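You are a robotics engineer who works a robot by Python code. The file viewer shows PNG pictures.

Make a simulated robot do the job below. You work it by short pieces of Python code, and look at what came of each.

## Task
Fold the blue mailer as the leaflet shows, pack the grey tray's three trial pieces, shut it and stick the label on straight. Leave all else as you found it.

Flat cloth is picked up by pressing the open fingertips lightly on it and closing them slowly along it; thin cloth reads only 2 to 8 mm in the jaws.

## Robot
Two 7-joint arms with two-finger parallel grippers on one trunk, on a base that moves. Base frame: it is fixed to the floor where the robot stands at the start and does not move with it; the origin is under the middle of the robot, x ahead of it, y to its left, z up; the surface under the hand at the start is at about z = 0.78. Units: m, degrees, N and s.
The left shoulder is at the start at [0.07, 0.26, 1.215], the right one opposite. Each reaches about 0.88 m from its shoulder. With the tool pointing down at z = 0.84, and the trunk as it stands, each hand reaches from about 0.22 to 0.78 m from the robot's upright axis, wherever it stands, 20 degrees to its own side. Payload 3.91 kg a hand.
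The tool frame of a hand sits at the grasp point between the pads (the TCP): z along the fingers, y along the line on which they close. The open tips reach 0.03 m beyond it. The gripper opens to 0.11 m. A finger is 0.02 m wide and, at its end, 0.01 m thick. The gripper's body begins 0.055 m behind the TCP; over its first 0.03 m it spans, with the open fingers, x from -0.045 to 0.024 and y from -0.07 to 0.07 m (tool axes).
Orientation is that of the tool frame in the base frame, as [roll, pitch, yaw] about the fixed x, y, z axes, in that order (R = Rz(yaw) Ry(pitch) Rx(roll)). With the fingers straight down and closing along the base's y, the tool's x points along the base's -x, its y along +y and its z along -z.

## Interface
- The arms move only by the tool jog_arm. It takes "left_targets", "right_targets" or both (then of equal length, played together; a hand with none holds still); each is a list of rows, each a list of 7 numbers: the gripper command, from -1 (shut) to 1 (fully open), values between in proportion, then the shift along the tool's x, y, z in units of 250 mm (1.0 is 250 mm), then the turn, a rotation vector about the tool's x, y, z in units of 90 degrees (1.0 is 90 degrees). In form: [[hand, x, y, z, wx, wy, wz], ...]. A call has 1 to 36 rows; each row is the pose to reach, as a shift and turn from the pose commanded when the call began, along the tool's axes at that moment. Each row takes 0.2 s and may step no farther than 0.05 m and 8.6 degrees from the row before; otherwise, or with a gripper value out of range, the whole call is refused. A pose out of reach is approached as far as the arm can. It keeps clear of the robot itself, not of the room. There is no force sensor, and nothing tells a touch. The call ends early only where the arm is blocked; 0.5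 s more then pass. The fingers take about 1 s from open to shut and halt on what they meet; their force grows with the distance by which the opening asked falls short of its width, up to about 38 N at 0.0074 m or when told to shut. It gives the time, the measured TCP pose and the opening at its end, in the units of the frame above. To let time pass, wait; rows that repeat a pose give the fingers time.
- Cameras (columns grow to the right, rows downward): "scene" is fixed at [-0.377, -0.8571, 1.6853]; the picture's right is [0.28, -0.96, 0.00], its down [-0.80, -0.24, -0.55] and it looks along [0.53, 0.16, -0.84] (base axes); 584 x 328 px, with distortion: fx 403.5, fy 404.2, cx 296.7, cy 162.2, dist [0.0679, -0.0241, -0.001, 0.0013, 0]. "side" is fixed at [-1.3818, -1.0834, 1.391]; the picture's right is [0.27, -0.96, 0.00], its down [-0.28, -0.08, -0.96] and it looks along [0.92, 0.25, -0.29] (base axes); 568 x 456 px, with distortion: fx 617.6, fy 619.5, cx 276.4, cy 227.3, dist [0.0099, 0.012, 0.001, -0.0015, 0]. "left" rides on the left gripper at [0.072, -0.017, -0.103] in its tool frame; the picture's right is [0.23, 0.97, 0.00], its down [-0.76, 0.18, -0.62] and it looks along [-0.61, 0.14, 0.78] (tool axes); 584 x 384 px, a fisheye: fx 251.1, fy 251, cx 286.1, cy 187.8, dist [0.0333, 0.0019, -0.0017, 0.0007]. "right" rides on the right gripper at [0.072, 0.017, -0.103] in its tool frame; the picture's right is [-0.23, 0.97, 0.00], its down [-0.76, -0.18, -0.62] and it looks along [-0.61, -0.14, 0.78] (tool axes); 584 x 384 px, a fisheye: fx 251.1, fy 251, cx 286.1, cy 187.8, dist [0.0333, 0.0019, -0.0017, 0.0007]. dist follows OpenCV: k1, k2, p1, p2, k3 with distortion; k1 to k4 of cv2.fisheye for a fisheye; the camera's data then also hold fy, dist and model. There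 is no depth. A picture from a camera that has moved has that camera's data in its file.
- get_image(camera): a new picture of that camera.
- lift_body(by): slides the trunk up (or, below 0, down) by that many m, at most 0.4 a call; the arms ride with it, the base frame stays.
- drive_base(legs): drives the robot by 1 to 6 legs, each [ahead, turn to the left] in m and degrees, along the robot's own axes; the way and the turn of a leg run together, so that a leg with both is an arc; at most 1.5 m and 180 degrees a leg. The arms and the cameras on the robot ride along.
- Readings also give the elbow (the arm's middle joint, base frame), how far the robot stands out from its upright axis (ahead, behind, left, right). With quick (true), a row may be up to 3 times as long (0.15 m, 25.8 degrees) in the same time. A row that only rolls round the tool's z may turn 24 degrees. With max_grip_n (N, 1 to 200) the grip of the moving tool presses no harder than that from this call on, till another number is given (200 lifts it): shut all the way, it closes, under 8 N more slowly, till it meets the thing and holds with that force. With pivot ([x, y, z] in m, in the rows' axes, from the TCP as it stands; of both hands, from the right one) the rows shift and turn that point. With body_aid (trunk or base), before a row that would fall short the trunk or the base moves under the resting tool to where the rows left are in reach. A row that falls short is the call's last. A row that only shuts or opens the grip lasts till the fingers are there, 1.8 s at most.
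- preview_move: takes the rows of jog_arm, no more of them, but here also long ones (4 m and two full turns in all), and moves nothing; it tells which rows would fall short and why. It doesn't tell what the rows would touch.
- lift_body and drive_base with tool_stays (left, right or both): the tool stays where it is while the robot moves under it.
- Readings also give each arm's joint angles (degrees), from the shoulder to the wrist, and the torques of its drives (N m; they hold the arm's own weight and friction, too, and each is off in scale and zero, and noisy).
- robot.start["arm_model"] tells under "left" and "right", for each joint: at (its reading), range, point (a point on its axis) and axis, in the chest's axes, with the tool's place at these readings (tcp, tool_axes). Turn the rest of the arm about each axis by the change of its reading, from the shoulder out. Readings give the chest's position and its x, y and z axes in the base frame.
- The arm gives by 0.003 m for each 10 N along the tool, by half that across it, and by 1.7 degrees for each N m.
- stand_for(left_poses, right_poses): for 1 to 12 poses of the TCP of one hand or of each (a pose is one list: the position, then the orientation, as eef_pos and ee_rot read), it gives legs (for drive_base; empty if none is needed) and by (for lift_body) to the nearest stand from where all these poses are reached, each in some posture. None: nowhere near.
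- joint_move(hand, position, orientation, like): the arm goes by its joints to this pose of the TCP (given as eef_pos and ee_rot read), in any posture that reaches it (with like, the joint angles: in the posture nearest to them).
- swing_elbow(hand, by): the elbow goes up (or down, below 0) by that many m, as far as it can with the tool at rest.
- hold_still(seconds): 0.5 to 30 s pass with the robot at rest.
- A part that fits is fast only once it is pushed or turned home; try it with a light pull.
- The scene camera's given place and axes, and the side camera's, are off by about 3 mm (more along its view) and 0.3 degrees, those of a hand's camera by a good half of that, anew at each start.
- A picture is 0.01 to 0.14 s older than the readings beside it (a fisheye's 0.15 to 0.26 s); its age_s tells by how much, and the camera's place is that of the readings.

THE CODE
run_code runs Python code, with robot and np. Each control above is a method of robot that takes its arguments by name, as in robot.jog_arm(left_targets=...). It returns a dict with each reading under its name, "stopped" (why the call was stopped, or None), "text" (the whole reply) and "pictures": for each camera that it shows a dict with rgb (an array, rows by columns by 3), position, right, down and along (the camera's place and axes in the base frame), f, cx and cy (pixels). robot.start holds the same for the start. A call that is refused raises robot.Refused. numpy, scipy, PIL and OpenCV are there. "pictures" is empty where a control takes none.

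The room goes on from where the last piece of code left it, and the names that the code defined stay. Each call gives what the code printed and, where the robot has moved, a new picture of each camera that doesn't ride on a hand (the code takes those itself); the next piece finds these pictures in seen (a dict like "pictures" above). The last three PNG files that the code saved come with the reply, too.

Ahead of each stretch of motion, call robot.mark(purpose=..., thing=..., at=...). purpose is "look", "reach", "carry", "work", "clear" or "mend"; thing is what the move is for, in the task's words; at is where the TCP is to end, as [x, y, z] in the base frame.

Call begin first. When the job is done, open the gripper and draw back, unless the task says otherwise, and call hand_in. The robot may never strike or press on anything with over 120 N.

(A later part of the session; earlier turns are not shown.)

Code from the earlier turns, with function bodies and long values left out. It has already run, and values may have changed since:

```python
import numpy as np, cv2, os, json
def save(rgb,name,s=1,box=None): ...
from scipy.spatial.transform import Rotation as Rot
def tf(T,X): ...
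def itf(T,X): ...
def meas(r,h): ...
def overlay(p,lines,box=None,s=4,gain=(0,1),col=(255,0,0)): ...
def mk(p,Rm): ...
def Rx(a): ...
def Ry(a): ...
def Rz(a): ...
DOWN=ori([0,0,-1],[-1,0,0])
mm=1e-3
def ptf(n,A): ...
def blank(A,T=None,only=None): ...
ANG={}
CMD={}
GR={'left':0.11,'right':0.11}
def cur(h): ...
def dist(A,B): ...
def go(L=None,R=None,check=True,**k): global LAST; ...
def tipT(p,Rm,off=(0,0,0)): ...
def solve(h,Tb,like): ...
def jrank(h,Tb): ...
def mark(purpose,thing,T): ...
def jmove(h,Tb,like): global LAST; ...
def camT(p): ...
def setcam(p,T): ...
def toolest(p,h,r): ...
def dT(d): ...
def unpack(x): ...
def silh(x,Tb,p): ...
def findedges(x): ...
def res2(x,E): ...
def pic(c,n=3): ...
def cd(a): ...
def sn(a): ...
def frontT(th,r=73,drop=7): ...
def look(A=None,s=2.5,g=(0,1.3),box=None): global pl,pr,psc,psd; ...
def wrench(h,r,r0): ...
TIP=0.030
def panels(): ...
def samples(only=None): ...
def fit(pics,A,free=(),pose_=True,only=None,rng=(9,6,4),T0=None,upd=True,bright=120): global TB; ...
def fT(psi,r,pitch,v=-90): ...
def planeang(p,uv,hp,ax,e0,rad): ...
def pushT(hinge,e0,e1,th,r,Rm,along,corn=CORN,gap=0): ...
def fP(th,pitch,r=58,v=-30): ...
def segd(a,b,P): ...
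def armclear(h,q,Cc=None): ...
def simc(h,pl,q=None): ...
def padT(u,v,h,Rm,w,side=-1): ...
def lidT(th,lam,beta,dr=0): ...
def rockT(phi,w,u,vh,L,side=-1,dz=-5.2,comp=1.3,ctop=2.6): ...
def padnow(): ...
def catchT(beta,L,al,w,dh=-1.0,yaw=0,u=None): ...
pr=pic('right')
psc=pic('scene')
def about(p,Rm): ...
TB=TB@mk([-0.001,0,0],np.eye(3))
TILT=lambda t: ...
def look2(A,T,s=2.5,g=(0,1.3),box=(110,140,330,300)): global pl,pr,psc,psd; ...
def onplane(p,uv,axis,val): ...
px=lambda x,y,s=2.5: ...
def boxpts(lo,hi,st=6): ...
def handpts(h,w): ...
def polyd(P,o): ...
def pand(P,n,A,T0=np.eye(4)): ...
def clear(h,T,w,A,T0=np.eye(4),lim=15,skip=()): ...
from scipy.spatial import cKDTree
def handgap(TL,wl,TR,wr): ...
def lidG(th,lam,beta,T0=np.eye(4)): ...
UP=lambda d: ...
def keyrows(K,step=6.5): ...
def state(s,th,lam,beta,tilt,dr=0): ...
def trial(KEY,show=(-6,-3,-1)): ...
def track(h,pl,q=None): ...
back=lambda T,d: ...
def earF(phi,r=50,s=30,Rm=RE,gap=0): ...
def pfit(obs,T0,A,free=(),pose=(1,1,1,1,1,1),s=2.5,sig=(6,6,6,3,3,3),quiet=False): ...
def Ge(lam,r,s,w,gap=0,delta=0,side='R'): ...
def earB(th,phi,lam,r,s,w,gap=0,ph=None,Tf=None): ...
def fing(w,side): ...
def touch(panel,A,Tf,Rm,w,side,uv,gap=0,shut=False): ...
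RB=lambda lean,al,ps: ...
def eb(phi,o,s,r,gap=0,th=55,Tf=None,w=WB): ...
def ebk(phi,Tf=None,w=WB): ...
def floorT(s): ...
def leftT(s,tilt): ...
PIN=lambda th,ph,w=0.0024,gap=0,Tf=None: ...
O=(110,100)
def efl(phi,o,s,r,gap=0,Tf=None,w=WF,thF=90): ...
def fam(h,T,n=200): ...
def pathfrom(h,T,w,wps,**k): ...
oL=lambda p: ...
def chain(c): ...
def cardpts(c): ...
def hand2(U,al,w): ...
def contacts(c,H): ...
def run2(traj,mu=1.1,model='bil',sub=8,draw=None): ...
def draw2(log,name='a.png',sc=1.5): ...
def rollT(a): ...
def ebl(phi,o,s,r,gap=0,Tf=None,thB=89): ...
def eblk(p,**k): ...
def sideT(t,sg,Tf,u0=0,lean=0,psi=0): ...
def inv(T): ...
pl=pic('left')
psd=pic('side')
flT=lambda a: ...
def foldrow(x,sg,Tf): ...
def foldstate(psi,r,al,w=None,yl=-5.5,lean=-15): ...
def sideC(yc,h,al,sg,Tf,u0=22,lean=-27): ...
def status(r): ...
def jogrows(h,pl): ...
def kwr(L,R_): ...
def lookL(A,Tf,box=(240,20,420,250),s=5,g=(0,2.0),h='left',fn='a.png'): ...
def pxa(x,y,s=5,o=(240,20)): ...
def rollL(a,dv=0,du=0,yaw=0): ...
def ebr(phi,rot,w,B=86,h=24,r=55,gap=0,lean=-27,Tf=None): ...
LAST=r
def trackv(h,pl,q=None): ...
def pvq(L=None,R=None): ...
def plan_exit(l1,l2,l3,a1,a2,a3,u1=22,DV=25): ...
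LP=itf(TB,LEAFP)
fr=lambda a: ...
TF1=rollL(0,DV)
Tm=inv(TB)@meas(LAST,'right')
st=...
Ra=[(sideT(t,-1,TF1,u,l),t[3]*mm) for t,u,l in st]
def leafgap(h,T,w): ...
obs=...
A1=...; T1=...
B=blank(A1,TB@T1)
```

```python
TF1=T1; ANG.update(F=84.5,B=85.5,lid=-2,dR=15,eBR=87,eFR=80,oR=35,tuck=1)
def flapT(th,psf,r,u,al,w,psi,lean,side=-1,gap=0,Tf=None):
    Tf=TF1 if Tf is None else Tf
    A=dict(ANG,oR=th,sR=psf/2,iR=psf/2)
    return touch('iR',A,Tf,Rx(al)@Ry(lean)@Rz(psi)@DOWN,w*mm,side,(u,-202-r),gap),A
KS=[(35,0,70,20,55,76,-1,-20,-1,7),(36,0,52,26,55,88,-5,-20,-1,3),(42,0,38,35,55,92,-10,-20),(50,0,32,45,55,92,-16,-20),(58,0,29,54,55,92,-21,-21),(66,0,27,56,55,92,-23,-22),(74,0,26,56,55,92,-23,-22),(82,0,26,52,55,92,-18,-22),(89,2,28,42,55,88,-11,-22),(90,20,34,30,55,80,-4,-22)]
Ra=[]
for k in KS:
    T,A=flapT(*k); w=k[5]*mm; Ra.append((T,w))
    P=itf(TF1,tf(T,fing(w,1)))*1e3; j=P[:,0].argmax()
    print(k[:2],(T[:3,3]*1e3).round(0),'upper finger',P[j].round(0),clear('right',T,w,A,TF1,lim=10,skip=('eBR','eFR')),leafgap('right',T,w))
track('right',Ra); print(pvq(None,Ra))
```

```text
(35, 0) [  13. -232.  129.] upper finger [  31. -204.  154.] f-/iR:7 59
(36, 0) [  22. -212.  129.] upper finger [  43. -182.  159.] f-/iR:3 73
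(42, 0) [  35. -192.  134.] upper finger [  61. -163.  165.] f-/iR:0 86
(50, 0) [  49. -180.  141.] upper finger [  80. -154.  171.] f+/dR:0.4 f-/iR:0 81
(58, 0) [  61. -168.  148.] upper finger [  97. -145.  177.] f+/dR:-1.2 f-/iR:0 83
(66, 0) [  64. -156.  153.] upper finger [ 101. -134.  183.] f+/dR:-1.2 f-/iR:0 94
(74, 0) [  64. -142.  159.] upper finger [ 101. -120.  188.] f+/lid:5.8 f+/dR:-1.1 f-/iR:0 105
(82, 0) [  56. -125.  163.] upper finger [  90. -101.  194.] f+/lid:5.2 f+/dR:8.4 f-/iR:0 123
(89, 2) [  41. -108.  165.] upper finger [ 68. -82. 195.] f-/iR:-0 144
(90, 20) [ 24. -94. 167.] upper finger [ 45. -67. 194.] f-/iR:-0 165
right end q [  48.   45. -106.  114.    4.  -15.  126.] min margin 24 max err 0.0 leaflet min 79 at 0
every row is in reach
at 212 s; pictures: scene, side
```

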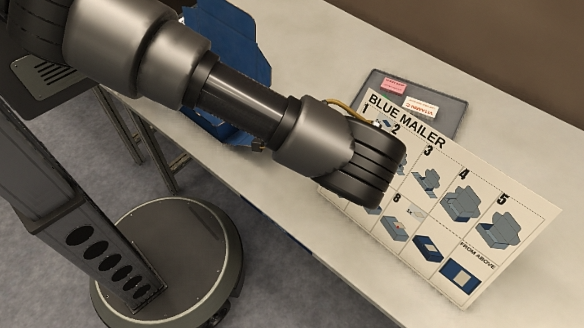

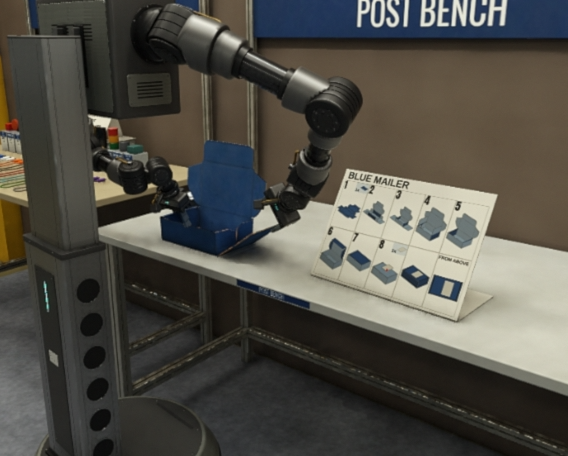

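```python
mark('work','mailer right side wall: fold up',Ra[-1][0])
r=go(None,Ra)
look2(dict(ANG,oR=90,sR=10,iR=10,eBR=90,eFR=90),TB@TF1,box=(110,100,330,300))
```

```text
preview: every row is in reach
t 214.5 stopped None chest z 1.3885
  left cmd [ 10.2 137.6  48.7] err [ 0.8 -1.2 -1.5] rot [-0.  -0.1 -0.1] w 0.0093 q [ 13.  25. -83. 106.  58. -76.  32.]
  right cmd [ 23.7 -94.3 167.2] err [-0.5 -1.2  1. ] rot [-0.2 -0.3  0.1] w 0.0801 q [  52.   45. -111.  115.    7.  -15.  127.]
at 215 s; pictures: scene, side, a.png, b.png, c.png
```

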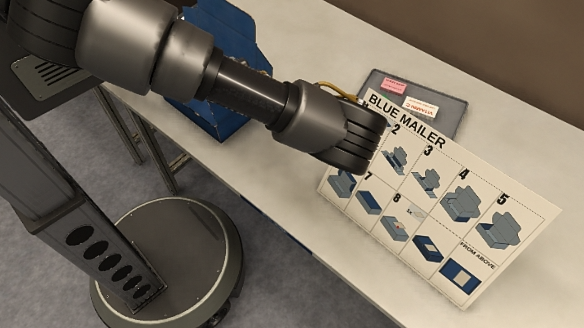

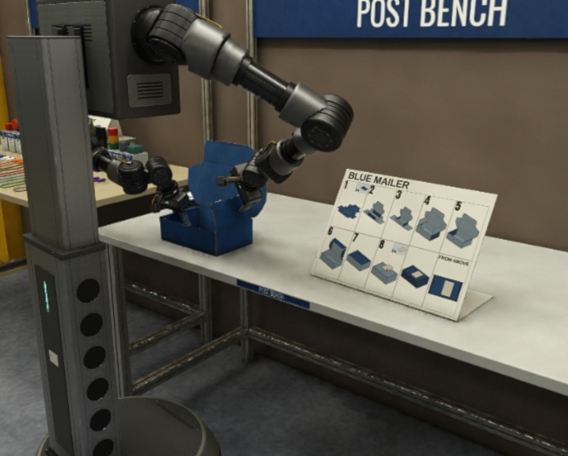

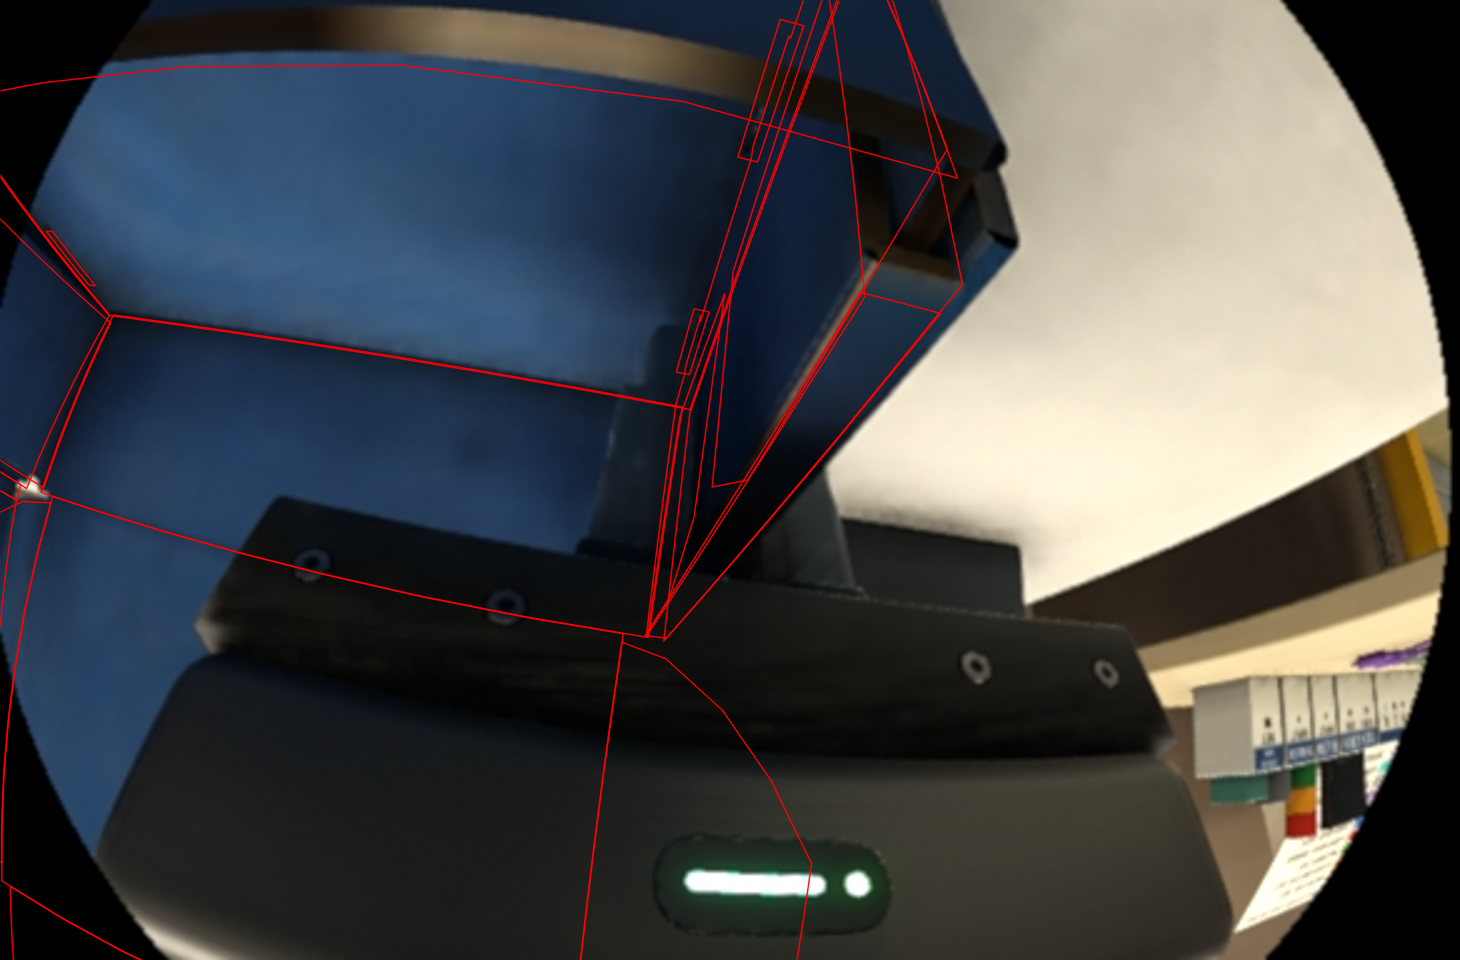

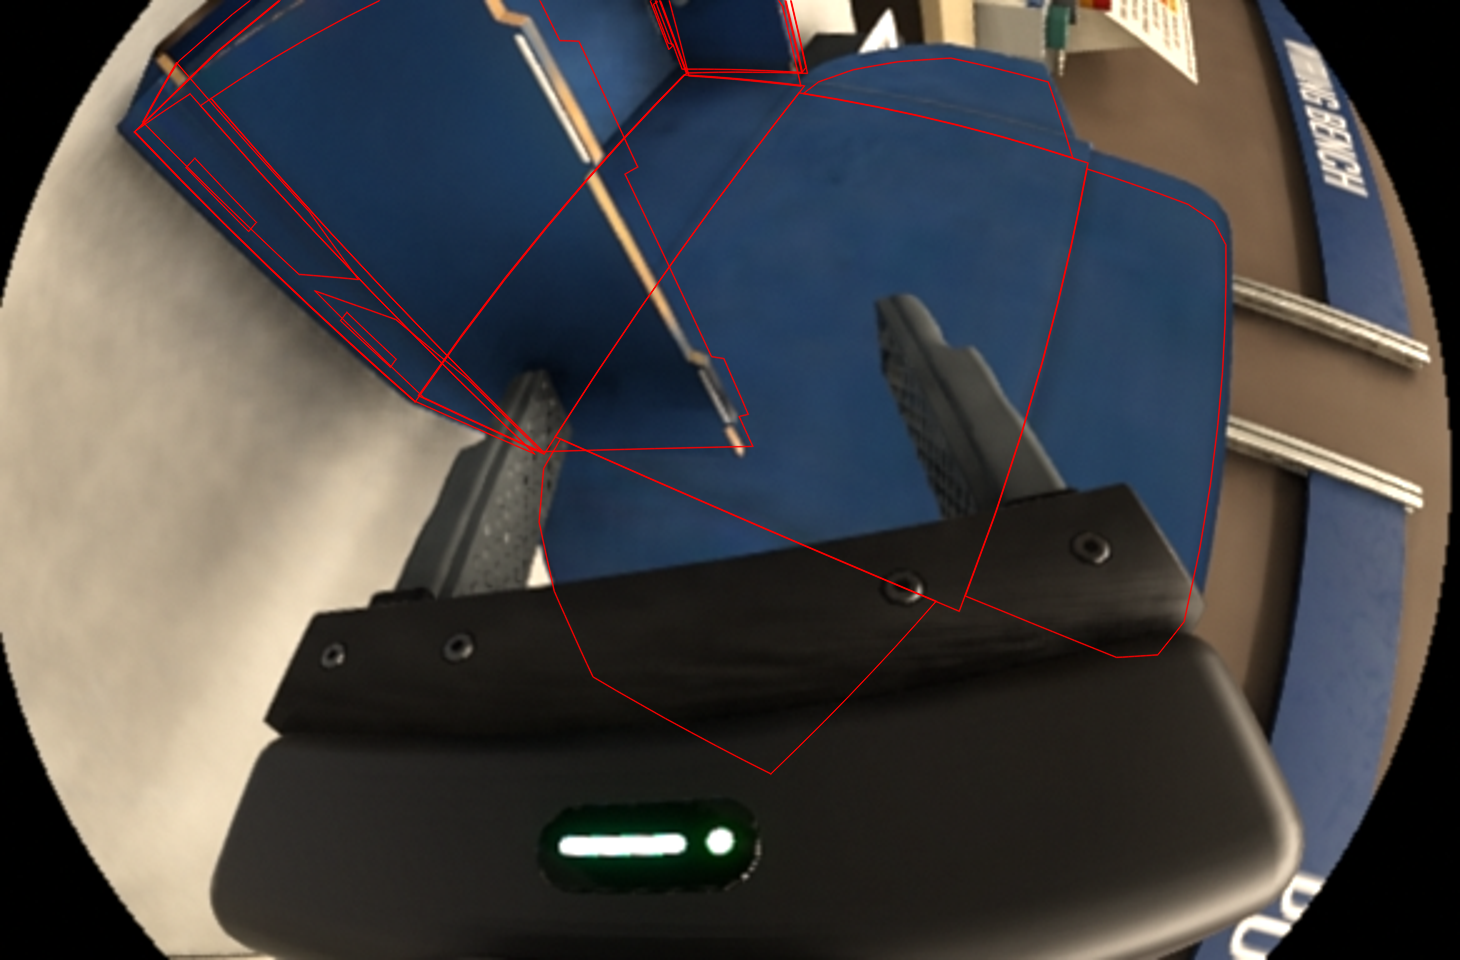

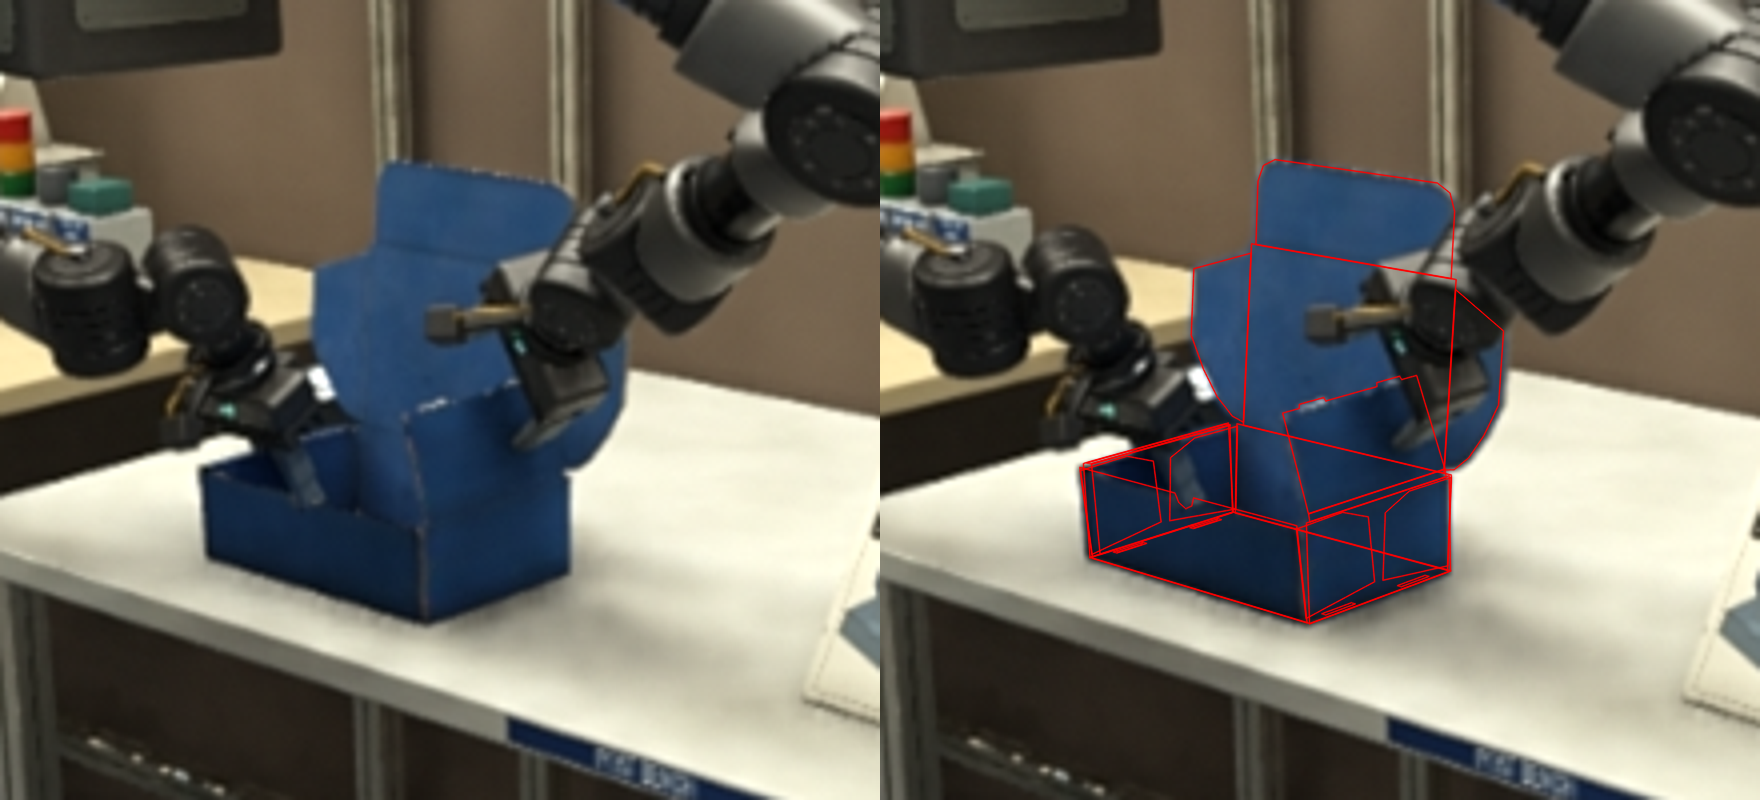

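```python
ANG.update(oR=90,eBR=90,eFR=90)
KS=[(90,34,38,25,55,74,-1,-22),(90,48,42,22,55,62,0,-22),(90,58,44,22,54,46,0,-22),(90,63,44,22,50,30,0,-22),(90,63,43,22,44,18,0,-23),(90,58,40,22,38,16,0,-23),(90,53,58,22,35,28,0,-23,1),(90,50,58,22,36,42,0,-23,1),(90,48,58,22,38,56,0,-23,1),(90,52,57,22,41,68,0,-23,1),(90,62,56,22,44,76,0,-22,1),(90,75,55,22,44,82,0,-21,1),(90,88,54,22,43,84,0,-20,1)]
Ra=[]
for k in KS:
    T,A=flapT(*k); w=k[5]*mm; Ra.append((T,w))
    tp=itf(TF1,tf(T,np.array([[0,w/2,TIP],[0,-w/2,TIP]])))*1e3
    print(k[1],'U',(tp[0,1]+120).round(),tp[0,2].round(),'L',(tp[1,1]+120).round(),tp[1,2].round(),clear('right',T,w,A,TF1,lim=12,skip=('eBR','eFR')),handgap(cur('left'),.009,T,w))
FK=[(102,54,39,None),(116,55,32,None),(130,55,25,None),(143,56,18.5,None),(154,57,12.5,None),(163,57,7.5,None)]
leans=[-20,-21,-22,-23.5,-25,-26]; yls=[-5.5,-5,-4.5,-4,-3.5,-3.2]
st=[foldstate(*k,yl=y,lean=l) for k,y,l in zip(FK,yls,leans)]; print(np.round(st,1))
Rb_=[(sideT(t,-1,TF1,22,l),t[3]*mm) for t,l in zip(st,leans)]
track('right',Ra+Rb_); print(pvq(None,Ra+Rb_))
```

```text
34 U 60.0 179.0 L 18.0 119.0 f-/iR:-0 122
48 U 64.0 168.0 L 29.0 117.0 f-/iR:-0 115
58 U 63.0 152.0 L 35.0 114.0 f-/iR:-0 116
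63 U 58.0 134.0 L 38.0 111.0 f-/iR:-0 120
63 U 51.0 123.0 L 38.0 110.0 f+/iR:8 f-/iR:-0 126
58 U 46.0 120.0 L 33.0 110.0 f+/iR:2.7 f-/iR:-0 131
53 U 45.0 123.0 L 22.0 107.0 f+/iR:-0 f-/iR:1.3 131
50 U 43.0 126.0 L 9.0 101.0 f+/iR:-0 f-/sR:8.4 f-/iR:3.6 134
48 U 41.0 127.0 L -3.0 93.0 f+/iR:-0 f-/oR:8.3 f-/sR:5 f-/iR:4.6 135
52 U 44.0 123.0 L -7.0 79.0 f+/iR:-0 f-/oR:2.9 f-/sR:4.5 f-/iR:10.8 133
62 U 50.0 114.0 L -5.0 62.0 f+/iR:-0 f-/oR:0.2 127
75 U 55.0 102.0 L -4.0 45.0 f+/iR:-0 f-/oR:-0.9 122
88 U 58.0 89.0 L -3.0 32.0 f+/iR:-0 f-/oR:-0.8 120
[[55.7 75.3 39.  78.8]
 [53.5 62.  32.  68.9]
 [47.2 50.2 25.  57.1]
 [39.6 40.3 18.5 46. ]
 [32.5 29.2 12.5 36.9]
 [24.4 25.1  7.5 27.9]]
right end q [  44.   26. -104.  105.  -24.  -64.  124.] min margin 26 max err 0.0 leaflet min 119 at 12
every row is in reach
at 215 s; pictures: scene, side
```

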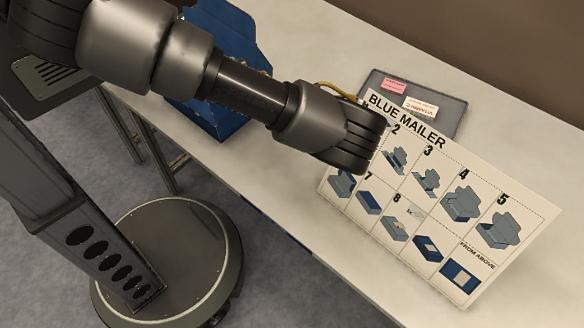

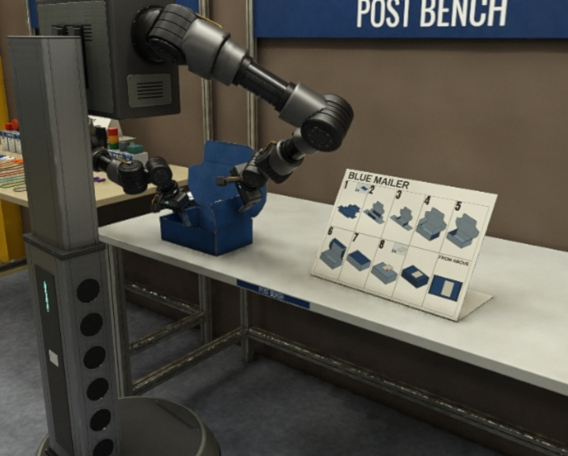

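```python
KS=[(90,34,38,25,55,74,-1,-22),(90,48,42,22,55,62,0,-22),(90,58,44,22,54,46,0,-22),(90,63,44,22,50,28,0,-22),(90,63,43,22,44,16,0,-23),(90,58,40,22,38,18,0,-23),(90,53,58,22,35,32,0,-23,1),(90,50,58,22,35,48,0,-23,1),(90,48,58,22,36,64,0,-23,1),(90,52,57,22,40,75,0,-23,1),(90,62,56,22,44,81,0,-22,1),(90,75,55,22,44,85,0,-21,1),(90,88,54,22,43,87,0,-20,1)]
Ra=[(flapT(*k)[0],k[5]*mm) for k in KS]+Rb_[:1]
mark('work','mailer right inner wall: fold over',Ra[-1][0])
r=go(None,Ra)
look2(dict(ANG,sR=51,iR=51),TB@TF1,box=(110,100,330,300))
```

```text
preview: every row is in reach
t 217.5 stopped stopped in row 13 (right hand): the arm was blocked; the commanded pose is now the measured one chest z 1.3875
  !!!!!! ['stopped in row 13 (right hand): the arm was blocked; the commanded pose is now the measured one']
  left cmd [ 10.2 137.6  48.7] err [ 1.5  3.8 -0.6] rot [0.1 0.3 0.6] w 0.0093 q [ 13.  25. -83. 106.  58. -77.  32.]
  right cmd [ 14.1 -93.5  72.4] err [ 4.  -9.9 48.7] rot [ 2.8 -1.7 -1.5] w 0.0856 q [  52.   41. -113.  113.    3.  -27.  121.]
at 218 s; pictures: scene, side, a.png, b.png, c.png
```

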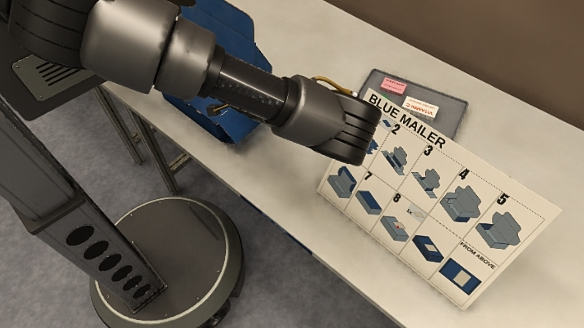

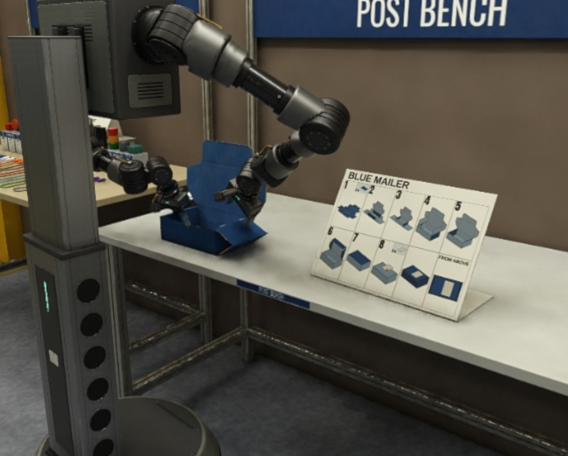

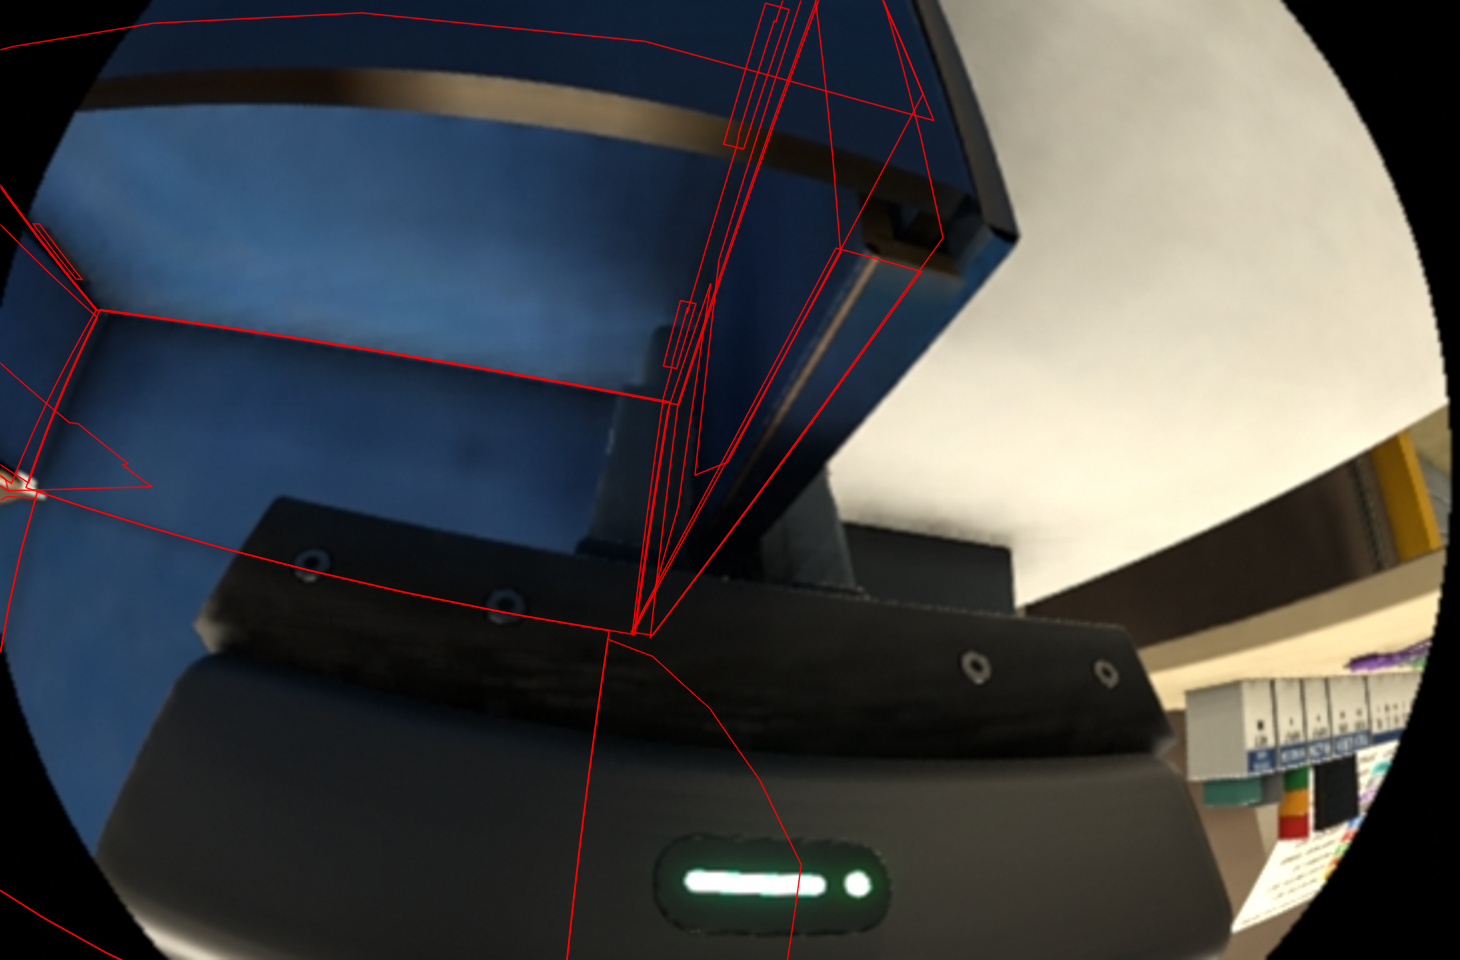

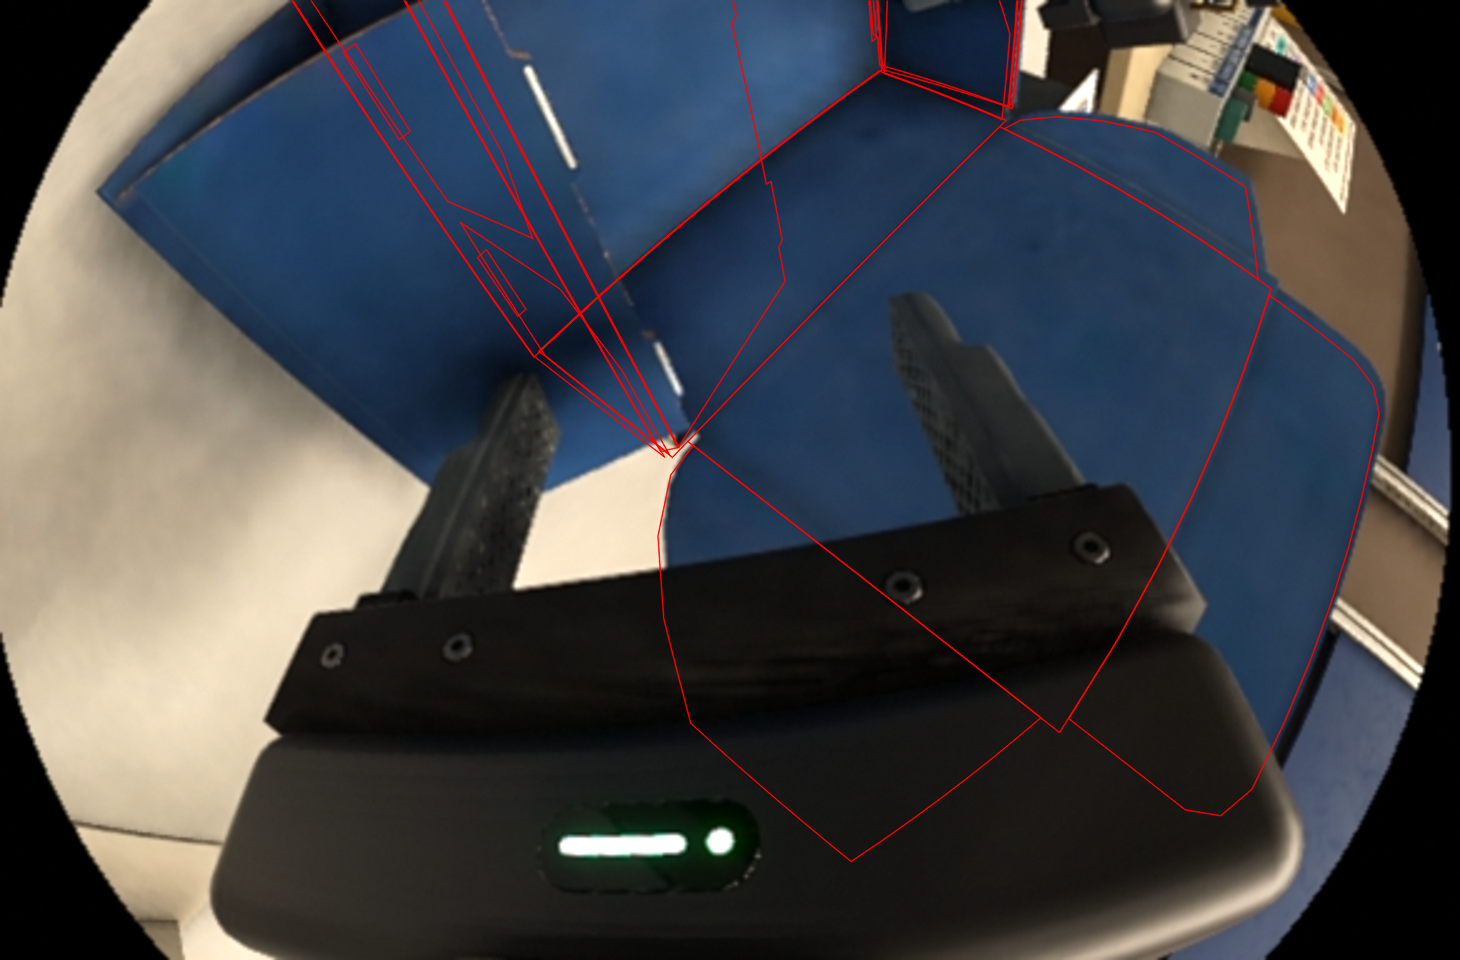

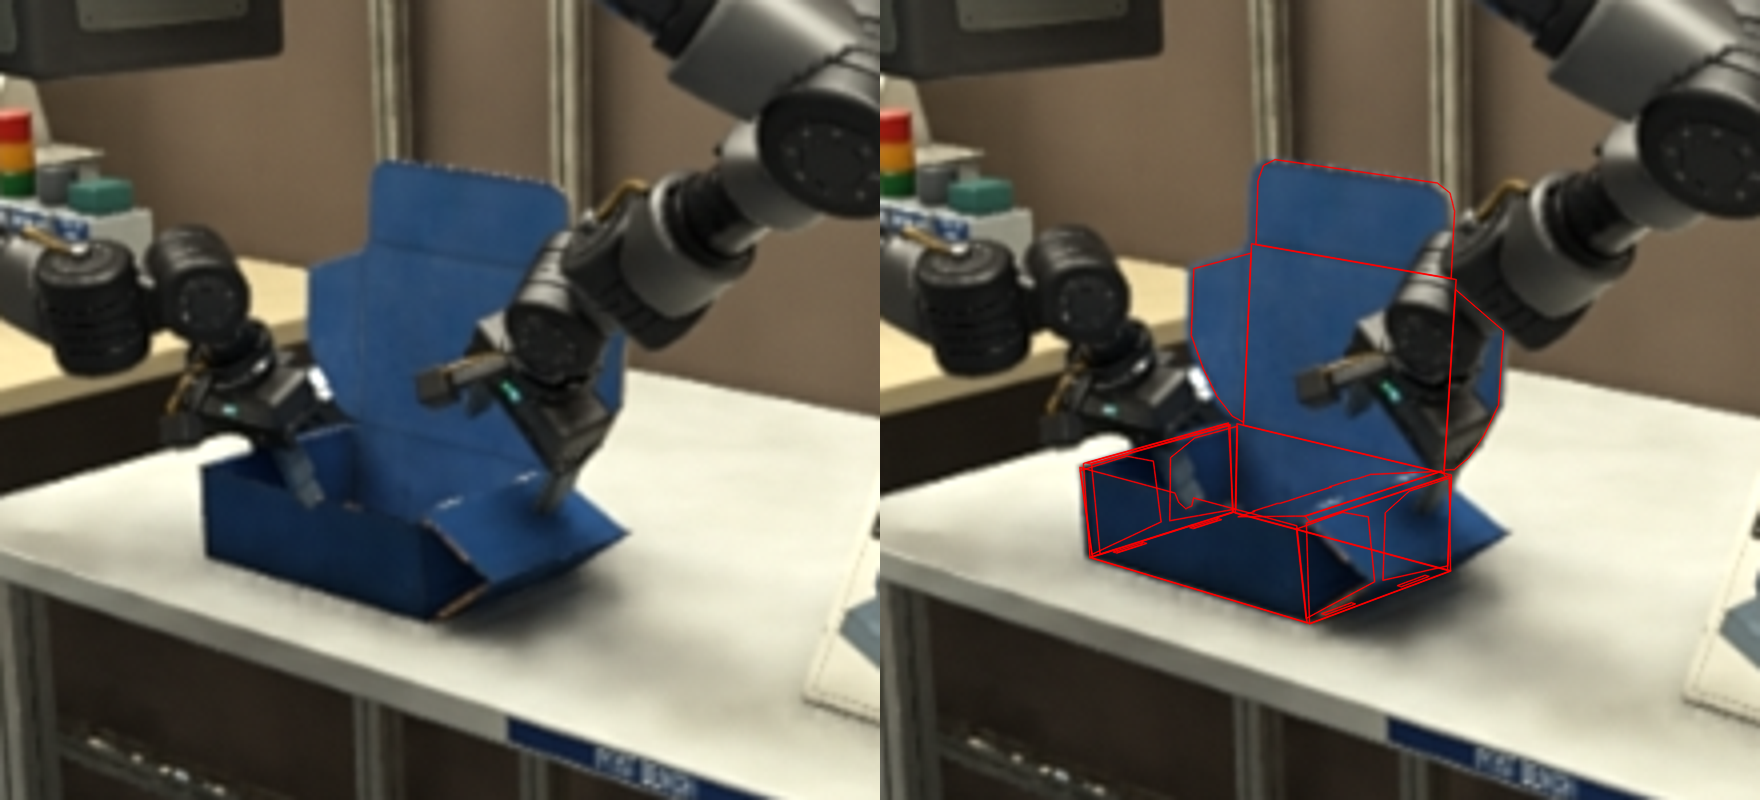

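```python
print(LAST['text'])
CMD['right']=meas(LAST,'right'); GR['right']=0.0856
obs=[(pr,'oR',(-76.5,-196,0.3),(97,192)),(pr,'iR',(70.7,-275.7,0.3),(688,425)),(pr,'iR',(-53,-275.7,0.3),(528,66)),(pr,'iR',(-28,-275.7,0.3),(573,167)),(pr,'iR',(28,-275.7,0.3),(658,343)),(pr,'iR',(53,-275.7,0.3),(680,394)),(pr,'iR',(-73,-202,0.3),(133,190)),(pr,'base',(76.5,112),(885,70)),(pr,'B',(151.5,110),(1010,120)),(pr,'lid',(299.5,109.5),(1278,282)),(pr,'B',(151.5,-111),(697,435)),
(psd,'oR',(-76.5,-120,0.3),(432,620),4,O),(psd,'oR',(-76.5,-196,0.3),(490,583),4,O),(psd,'oR',(76.5,-196,0.3),(630,533),4,O),(psd,'iR',(-70.7,-275.7,0.3),(424,521),4,O),(psd,'lid',(299.5,107),(369,246),4,O),(psd,'tuck',(363,99),(375,168),4,O),
(psd,'F',(-76.5,120,0.3),(207,555),4,O),(psd,'F',(-152,119,0.3),(201,465),4,O),(pl,'base',(76.5,-117),(102,312)),(pl,'B',(151.5,-113),(40,494)),(pl,'F',(-152,117,2.6),(950,228))]
T1,A1=pfit(obs,TF1,dict(ANG,oR=33,sR=56,iR=56),('oR','sR','iR','lid','B','F'),pose=(1,1,0,0,0,1))
Tm=cur('right'); print(clear('right',Tm,0.0856,A1,T1,lim=15))
P=itf(T1@ptf('iR',A1),tf(Tm,fing(.0856,-1)))*1e3; j=np.argsort(-P[:,2])[:5]; print('lower finger, nearest points (u,v,z) on the panel',P[j].round(1))
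for p in[(70.7,-275.7),(0,-275.7),(0,-202),(0,-196)]: print(p,(tf(ptf('iR',A1) if p[1]<-200 else ptf('oR',A1),np.array([[p[0],p[1],2.7]])*mm)*1e3).round(1))
Rl=T1[:3,:3].T@Tm[:3,:3]@DOWN.T; print('tool al,lean,psi',Rot.from_matrix(Rl).as_euler('XYZ',degrees=True).round(1))
B=blank(A1,TB@T1); save(np.hstack([overlay(pr,[],(20,0,320,240),3.2,(0,1.9)),overlay(pr,B,(20,0,320,240),3.2,(0,1.9))]),'a.png')
save(np.hstack([overlay(psd,[],(195,190,285,265),10,(0,1.7)),overlay(psd,B,(195,190,285,265),10,(0,1.7))]),'b.png')
```

```text
time_s: 217.5
left_eef_pos: [0.3697, -0.2935, 0.8281]
left_ee_rot: [179.9, 26.7, 156.1]
left_width: 0.0093
left_joint angles: [12.8, 24.8, -82.9, 106.4, 58.3, -77.0, 31.8]
left_joint torques: [5.93, 0.71, 2.34, 5.15, -0.06, 0.54, 0.02]
left_elbow: [0.3183, 0.0193, 1.042]
right_eef_pos: [0.2749, -0.5193, 0.9011]
right_ee_rot: [136.0, 16.4, 140.4]
right_width: 0.0856
right_joint angles: [52.0, 41.3, -113.3, 112.9, 3.1, -27.2, 121.1]
right_joint torques: [11.31, 4.19, 5.53, 4.29, 0.99, 0.54, -0.13]
right_elbow: [0.0116, -0.8163, 1.1917]
right joints allow a turn about the tool's z of: [50.0, -300.0]
trunk travel left (down, up): [-0.901, 0.039]
robot x, y, heading: [-0.0043, -0.2458, -29.9]
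stands out: [0.406, 0.284, 0.454, 0.565]
chest position: [-0.003, -0.2445, 1.3875]
chest axes: [[0.8653, -0.5013, -0.0008], [0.5013, 0.8653, 0.0003], [0.0005, -0.0007, 1.0]]
stopped in row 13 (right hand): the arm was blocked; the commanded pose is now the measured one
shift [0.8 4.6 0. ] rot [ 0.  -0.   0.2] sd [0.7 0.3 0.  0.  0.  0.2] {'oR': (34.7, 0.4), 'sR': (126.5, 12.9), 'iR': (-7.3, 13.8), 'lid': (-1.6, 1.5), 'B': (85.8, 1.0), 'F': (89.0, 0.8)}
res px [1.8 3.  2.6 1.  1.1 0.3 0.9 2.5 2.6 1.7 1.  1.6 0.5 0.1 2.4 0.9 0.9 0.8
 0.8 2.7 0.6 0.3]
f-/iR:-1.2
lower finger, nearest points (u,v,z) on the panel [[  16.6 -237.1    2.4]
 [  16.6 -240.2    1.5]
 [  19.3 -236.8    1.3]
 [  16.6 -243.2    0.7]
 [  19.3 -239.9    0.5]]
(70.7, -275.7) [[  70.7 -110.4   79.5]]
(0, -275.7) [[   0.  -110.4   79.5]]
(0, -202) [[   0.  -176.6   47. ]]
(0, -196) [[   0.  -182.2   45.9]]
tool al,lean,psi [ 41.7 -22.4  -0.2]
at 218 s; pictures: a.png, b.png
```

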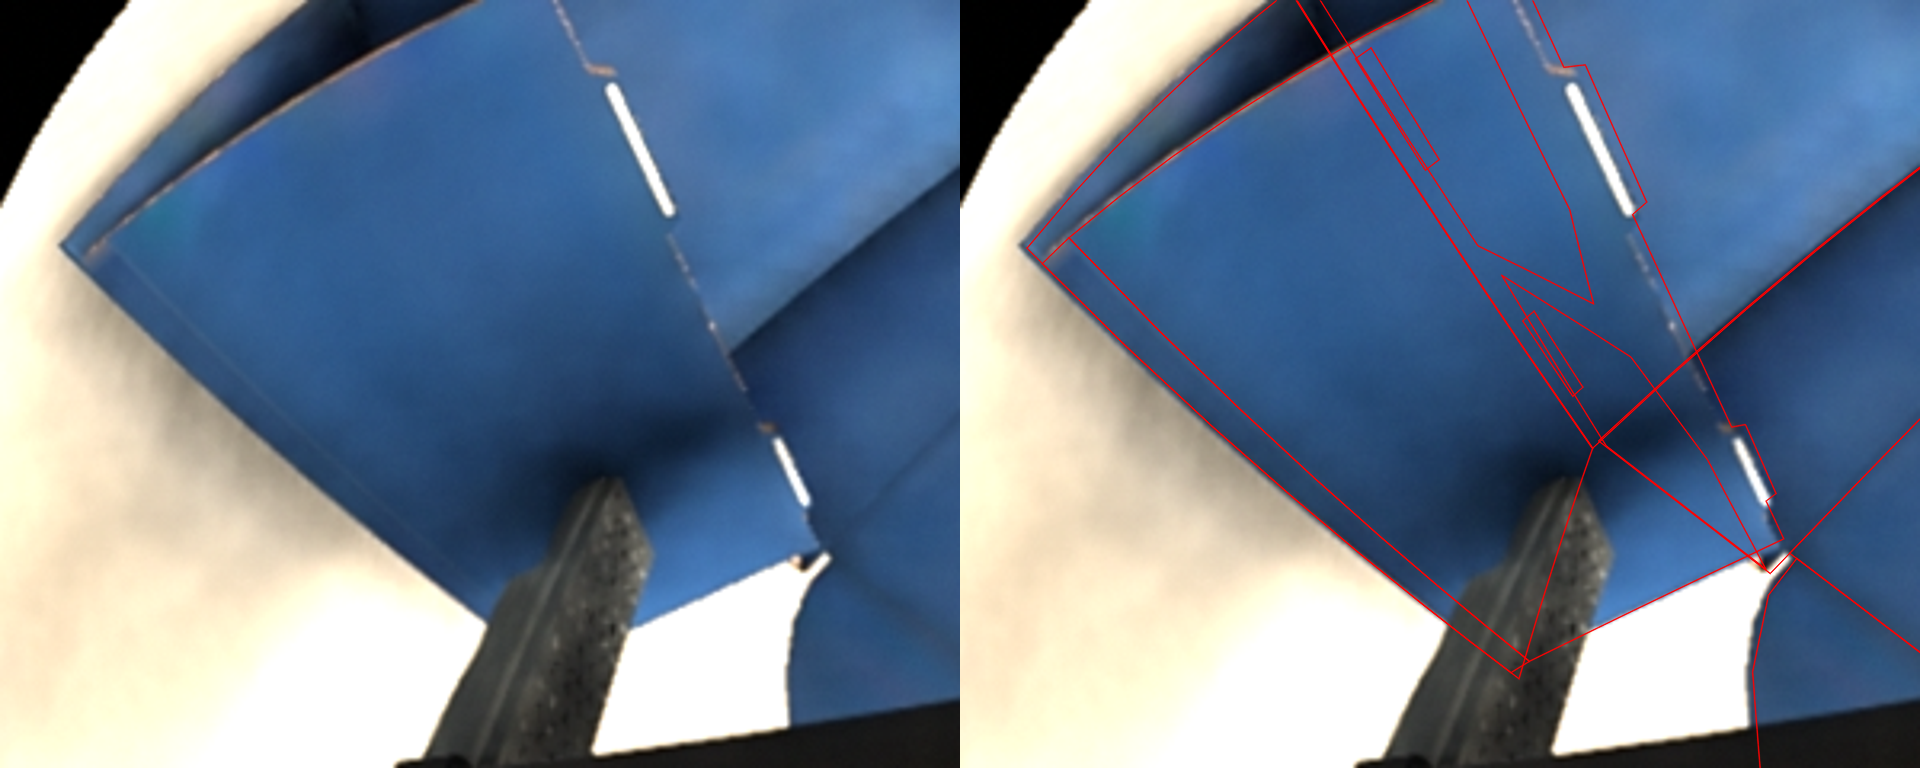

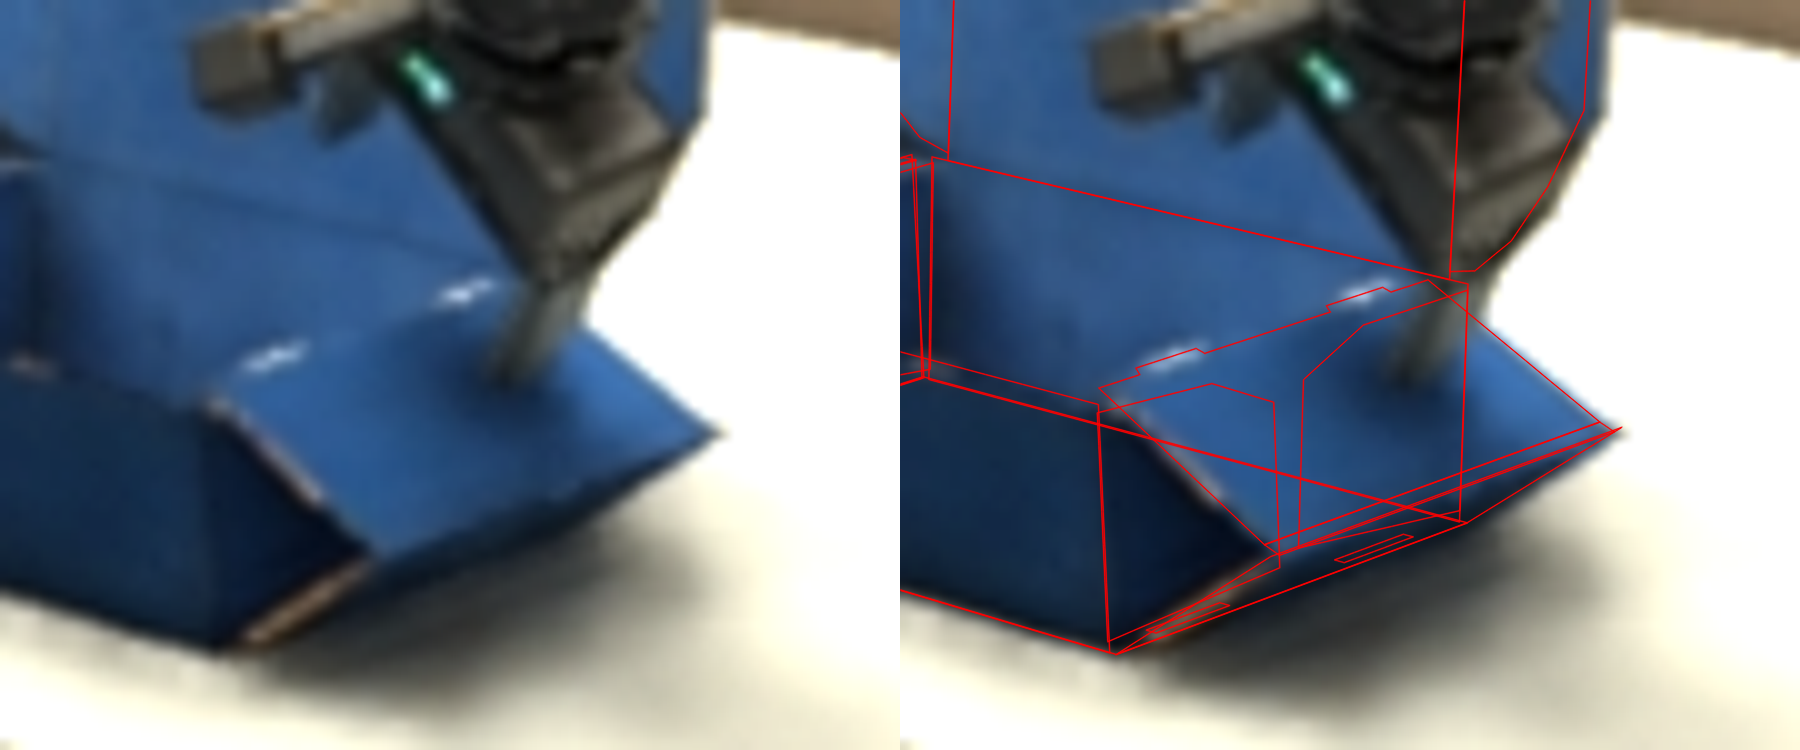

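```python
TF2=mk([0,-0.0036,0],np.eye(3))@T1; print((TF2[:3,3]*1e3).round(1))
ANG.update(F=88,B=86,lid=-1.5)
def AR(phi,psf):
    s=min(psf,118) if psf<140 else np.interp(psf,[140,180],[118,90]); return dict(ANG,oR=phi,sR=s,iR=psf-s)
def stick(phi,psf,al,w,rn,side,lean,Tf=None,u=16.6):
    """finger's tip face rolls on the inner panel; rn: radius of its corner nearer the hinge"""
    Tf=TF2 if Tf is None else Tf; A=AR(phi,psf); s=180-phi-psf; near=al>s
    y=(-(w/2+9.5) if near else -w/2) if side<0 else (w/2 if near else w/2+9.5)
    X=tf(ptf('iR',A),np.array([[u,-202-rn-(0 if near else 9.5),0.3]])*mm)[0]*1e3
    return Tf@tipT(X,Rx(al)@Ry(lean)@DOWN,(10,y,0)),A
RL=36; RU=RL+9.5+8
KS=[(38,113,42,85,RL,-1,-22.5),(45,107,43,72,RL,-1,-23),(51,103,44,57,RL,-1,-24),(53,102,44,42,RL,-1,-25),(53,102,43,27,RL,-1,-26),(53,100,40,14,RL,-1,-26),(53,95,35,8,RL,-1,-27),(54,92,28,8,RU,1,-27),(54,90,21,8,RU,1,-27),(54,89,17,12,RU,1,-27)]
KS2=[(55,88,16,26,RU,1,-27),(56,88,16,41,RU,1,-27),(57,88,16,56,RU,1,-27),(58,88,17,70,RU,1,-27),(61,88,19,81,RU,1,-27),(67,90,23,86,RU,1,-26),(75,93,28,85,RU,1,-25),(83,97,33,82,RU,1,-24),(89,103,36,78,RU,1,-22)]
Ra=[]
for k in KS+KS2:
    T,A=stick(*k); w=k[3]*mm; Ra.append((T,w))
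    tp=itf(TF2,tf(T,np.array([[0,w/2,TIP],[0,-w/2,TIP]])))*1e3
    print(k[:4],'U',(tp[0,1]+120).round(),tp[0,2].round(),'L',(tp[1,1]+120).round(),tp[1,2].round(),clear('right',T,w,A,TF2,lim=16,skip=('eBR','eFR')),'step',np.round(dist(Ra[-2][0] if len(Ra)>1 else cur('right'),T),3))
track('right',Ra); print(pvq(None,Ra))
```

```text
[ 3.2 20.1  0. ]
(38, 113, 42, 85) U 44.0 137.0 L -20.0 80.0 f-/iR:-0 step [0.009 0.288]
(45, 107, 43, 72) U 39.0 136.0 L -13.0 87.0 f-/iR:-0 step [0.002 1.118]
(51, 103, 44, 57) U 34.0 131.0 L -7.0 91.0 f-/iR:-0 step [1.000e-03 1.414e+00]
(53, 102, 44, 42) U 26.0 121.0 L -5.0 92.0 f-/iR:-0 step [0.005 1.   ]
(53, 102, 43, 27) U 15.0 110.0 L -5.0 92.0 f+/iR:11.3 f-/iR:-0 step [0.007 1.414]
(53, 100, 40, 14) U 6.0 102.0 L -5.0 93.0 f+/iR:5.3 f-/iR:-0 step [0.005 3.   ]
(53, 95, 35, 8) U 1.0 101.0 L -6.0 96.0 f+/iR:0.9 f-/iR:-0 step [2.000e-03 5.099e+00]
(54, 92, 28, 8) U 1.0 103.0 L -6.0 100.0 f+/iR:-0 f-/iR:1.8 step [6.e-03 7.e+00]
(54, 90, 21, 8) U -0.0 107.0 L -8.0 104.0 f+/iR:-0 f-/iR:4.5 step [5.e-03 7.e+00]
(54, 89, 17, 12) U -1.0 108.0 L -13.0 105.0 f+/iR:-0 f-/iR:7.4 step [2.e-03 4.e+00]
(55, 88, 16, 26) U -0.0 109.0 L -25.0 102.0 f+/iR:-0 f-/iR:12.7 step [0.005 1.   ]
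(56, 88, 16, 41) U 2.0 109.0 L -38.0 98.0 f+/iR:-0 step [0.006 0.   ]
(57, 88, 16, 56) U 4.0 109.0 L -50.0 93.0 f+/iR:-0 step [0.006 0.   ]
(58, 88, 17, 70) U 5.0 108.0 L -61.0 88.0 f+/iR:-0 step [0.006 1.   ]
(61, 88, 19, 81) U 11.0 107.0 L -66.0 81.0 f+/iR:-0 step [0.005 2.   ]
(67, 90, 23, 86) U 23.0 101.0 L -57.0 68.0 f+/iR:-0 step [0.013 4.123]
(75, 93, 28, 85) U 36.0 94.0 L -39.0 54.0 f+/iR:-0 step [0.018 5.099]
(83, 97, 33, 82) U 48.0 83.0 L -21.0 38.0 f+/iR:-0 f-/oR:12.5 step [0.019 5.099]
(89, 103, 36, 78) U 55.0 71.0 L -8.0 25.0 f+/iR:0 f-/oR:3.6 step [0.016 3.605]
right end q [  43.   37. -104.  105.   -3.  -30.  116.] min margin 23 max err 0.0 leaflet min 130 at 18
every row is in reach
at 218 s; pictures: scene, side
```

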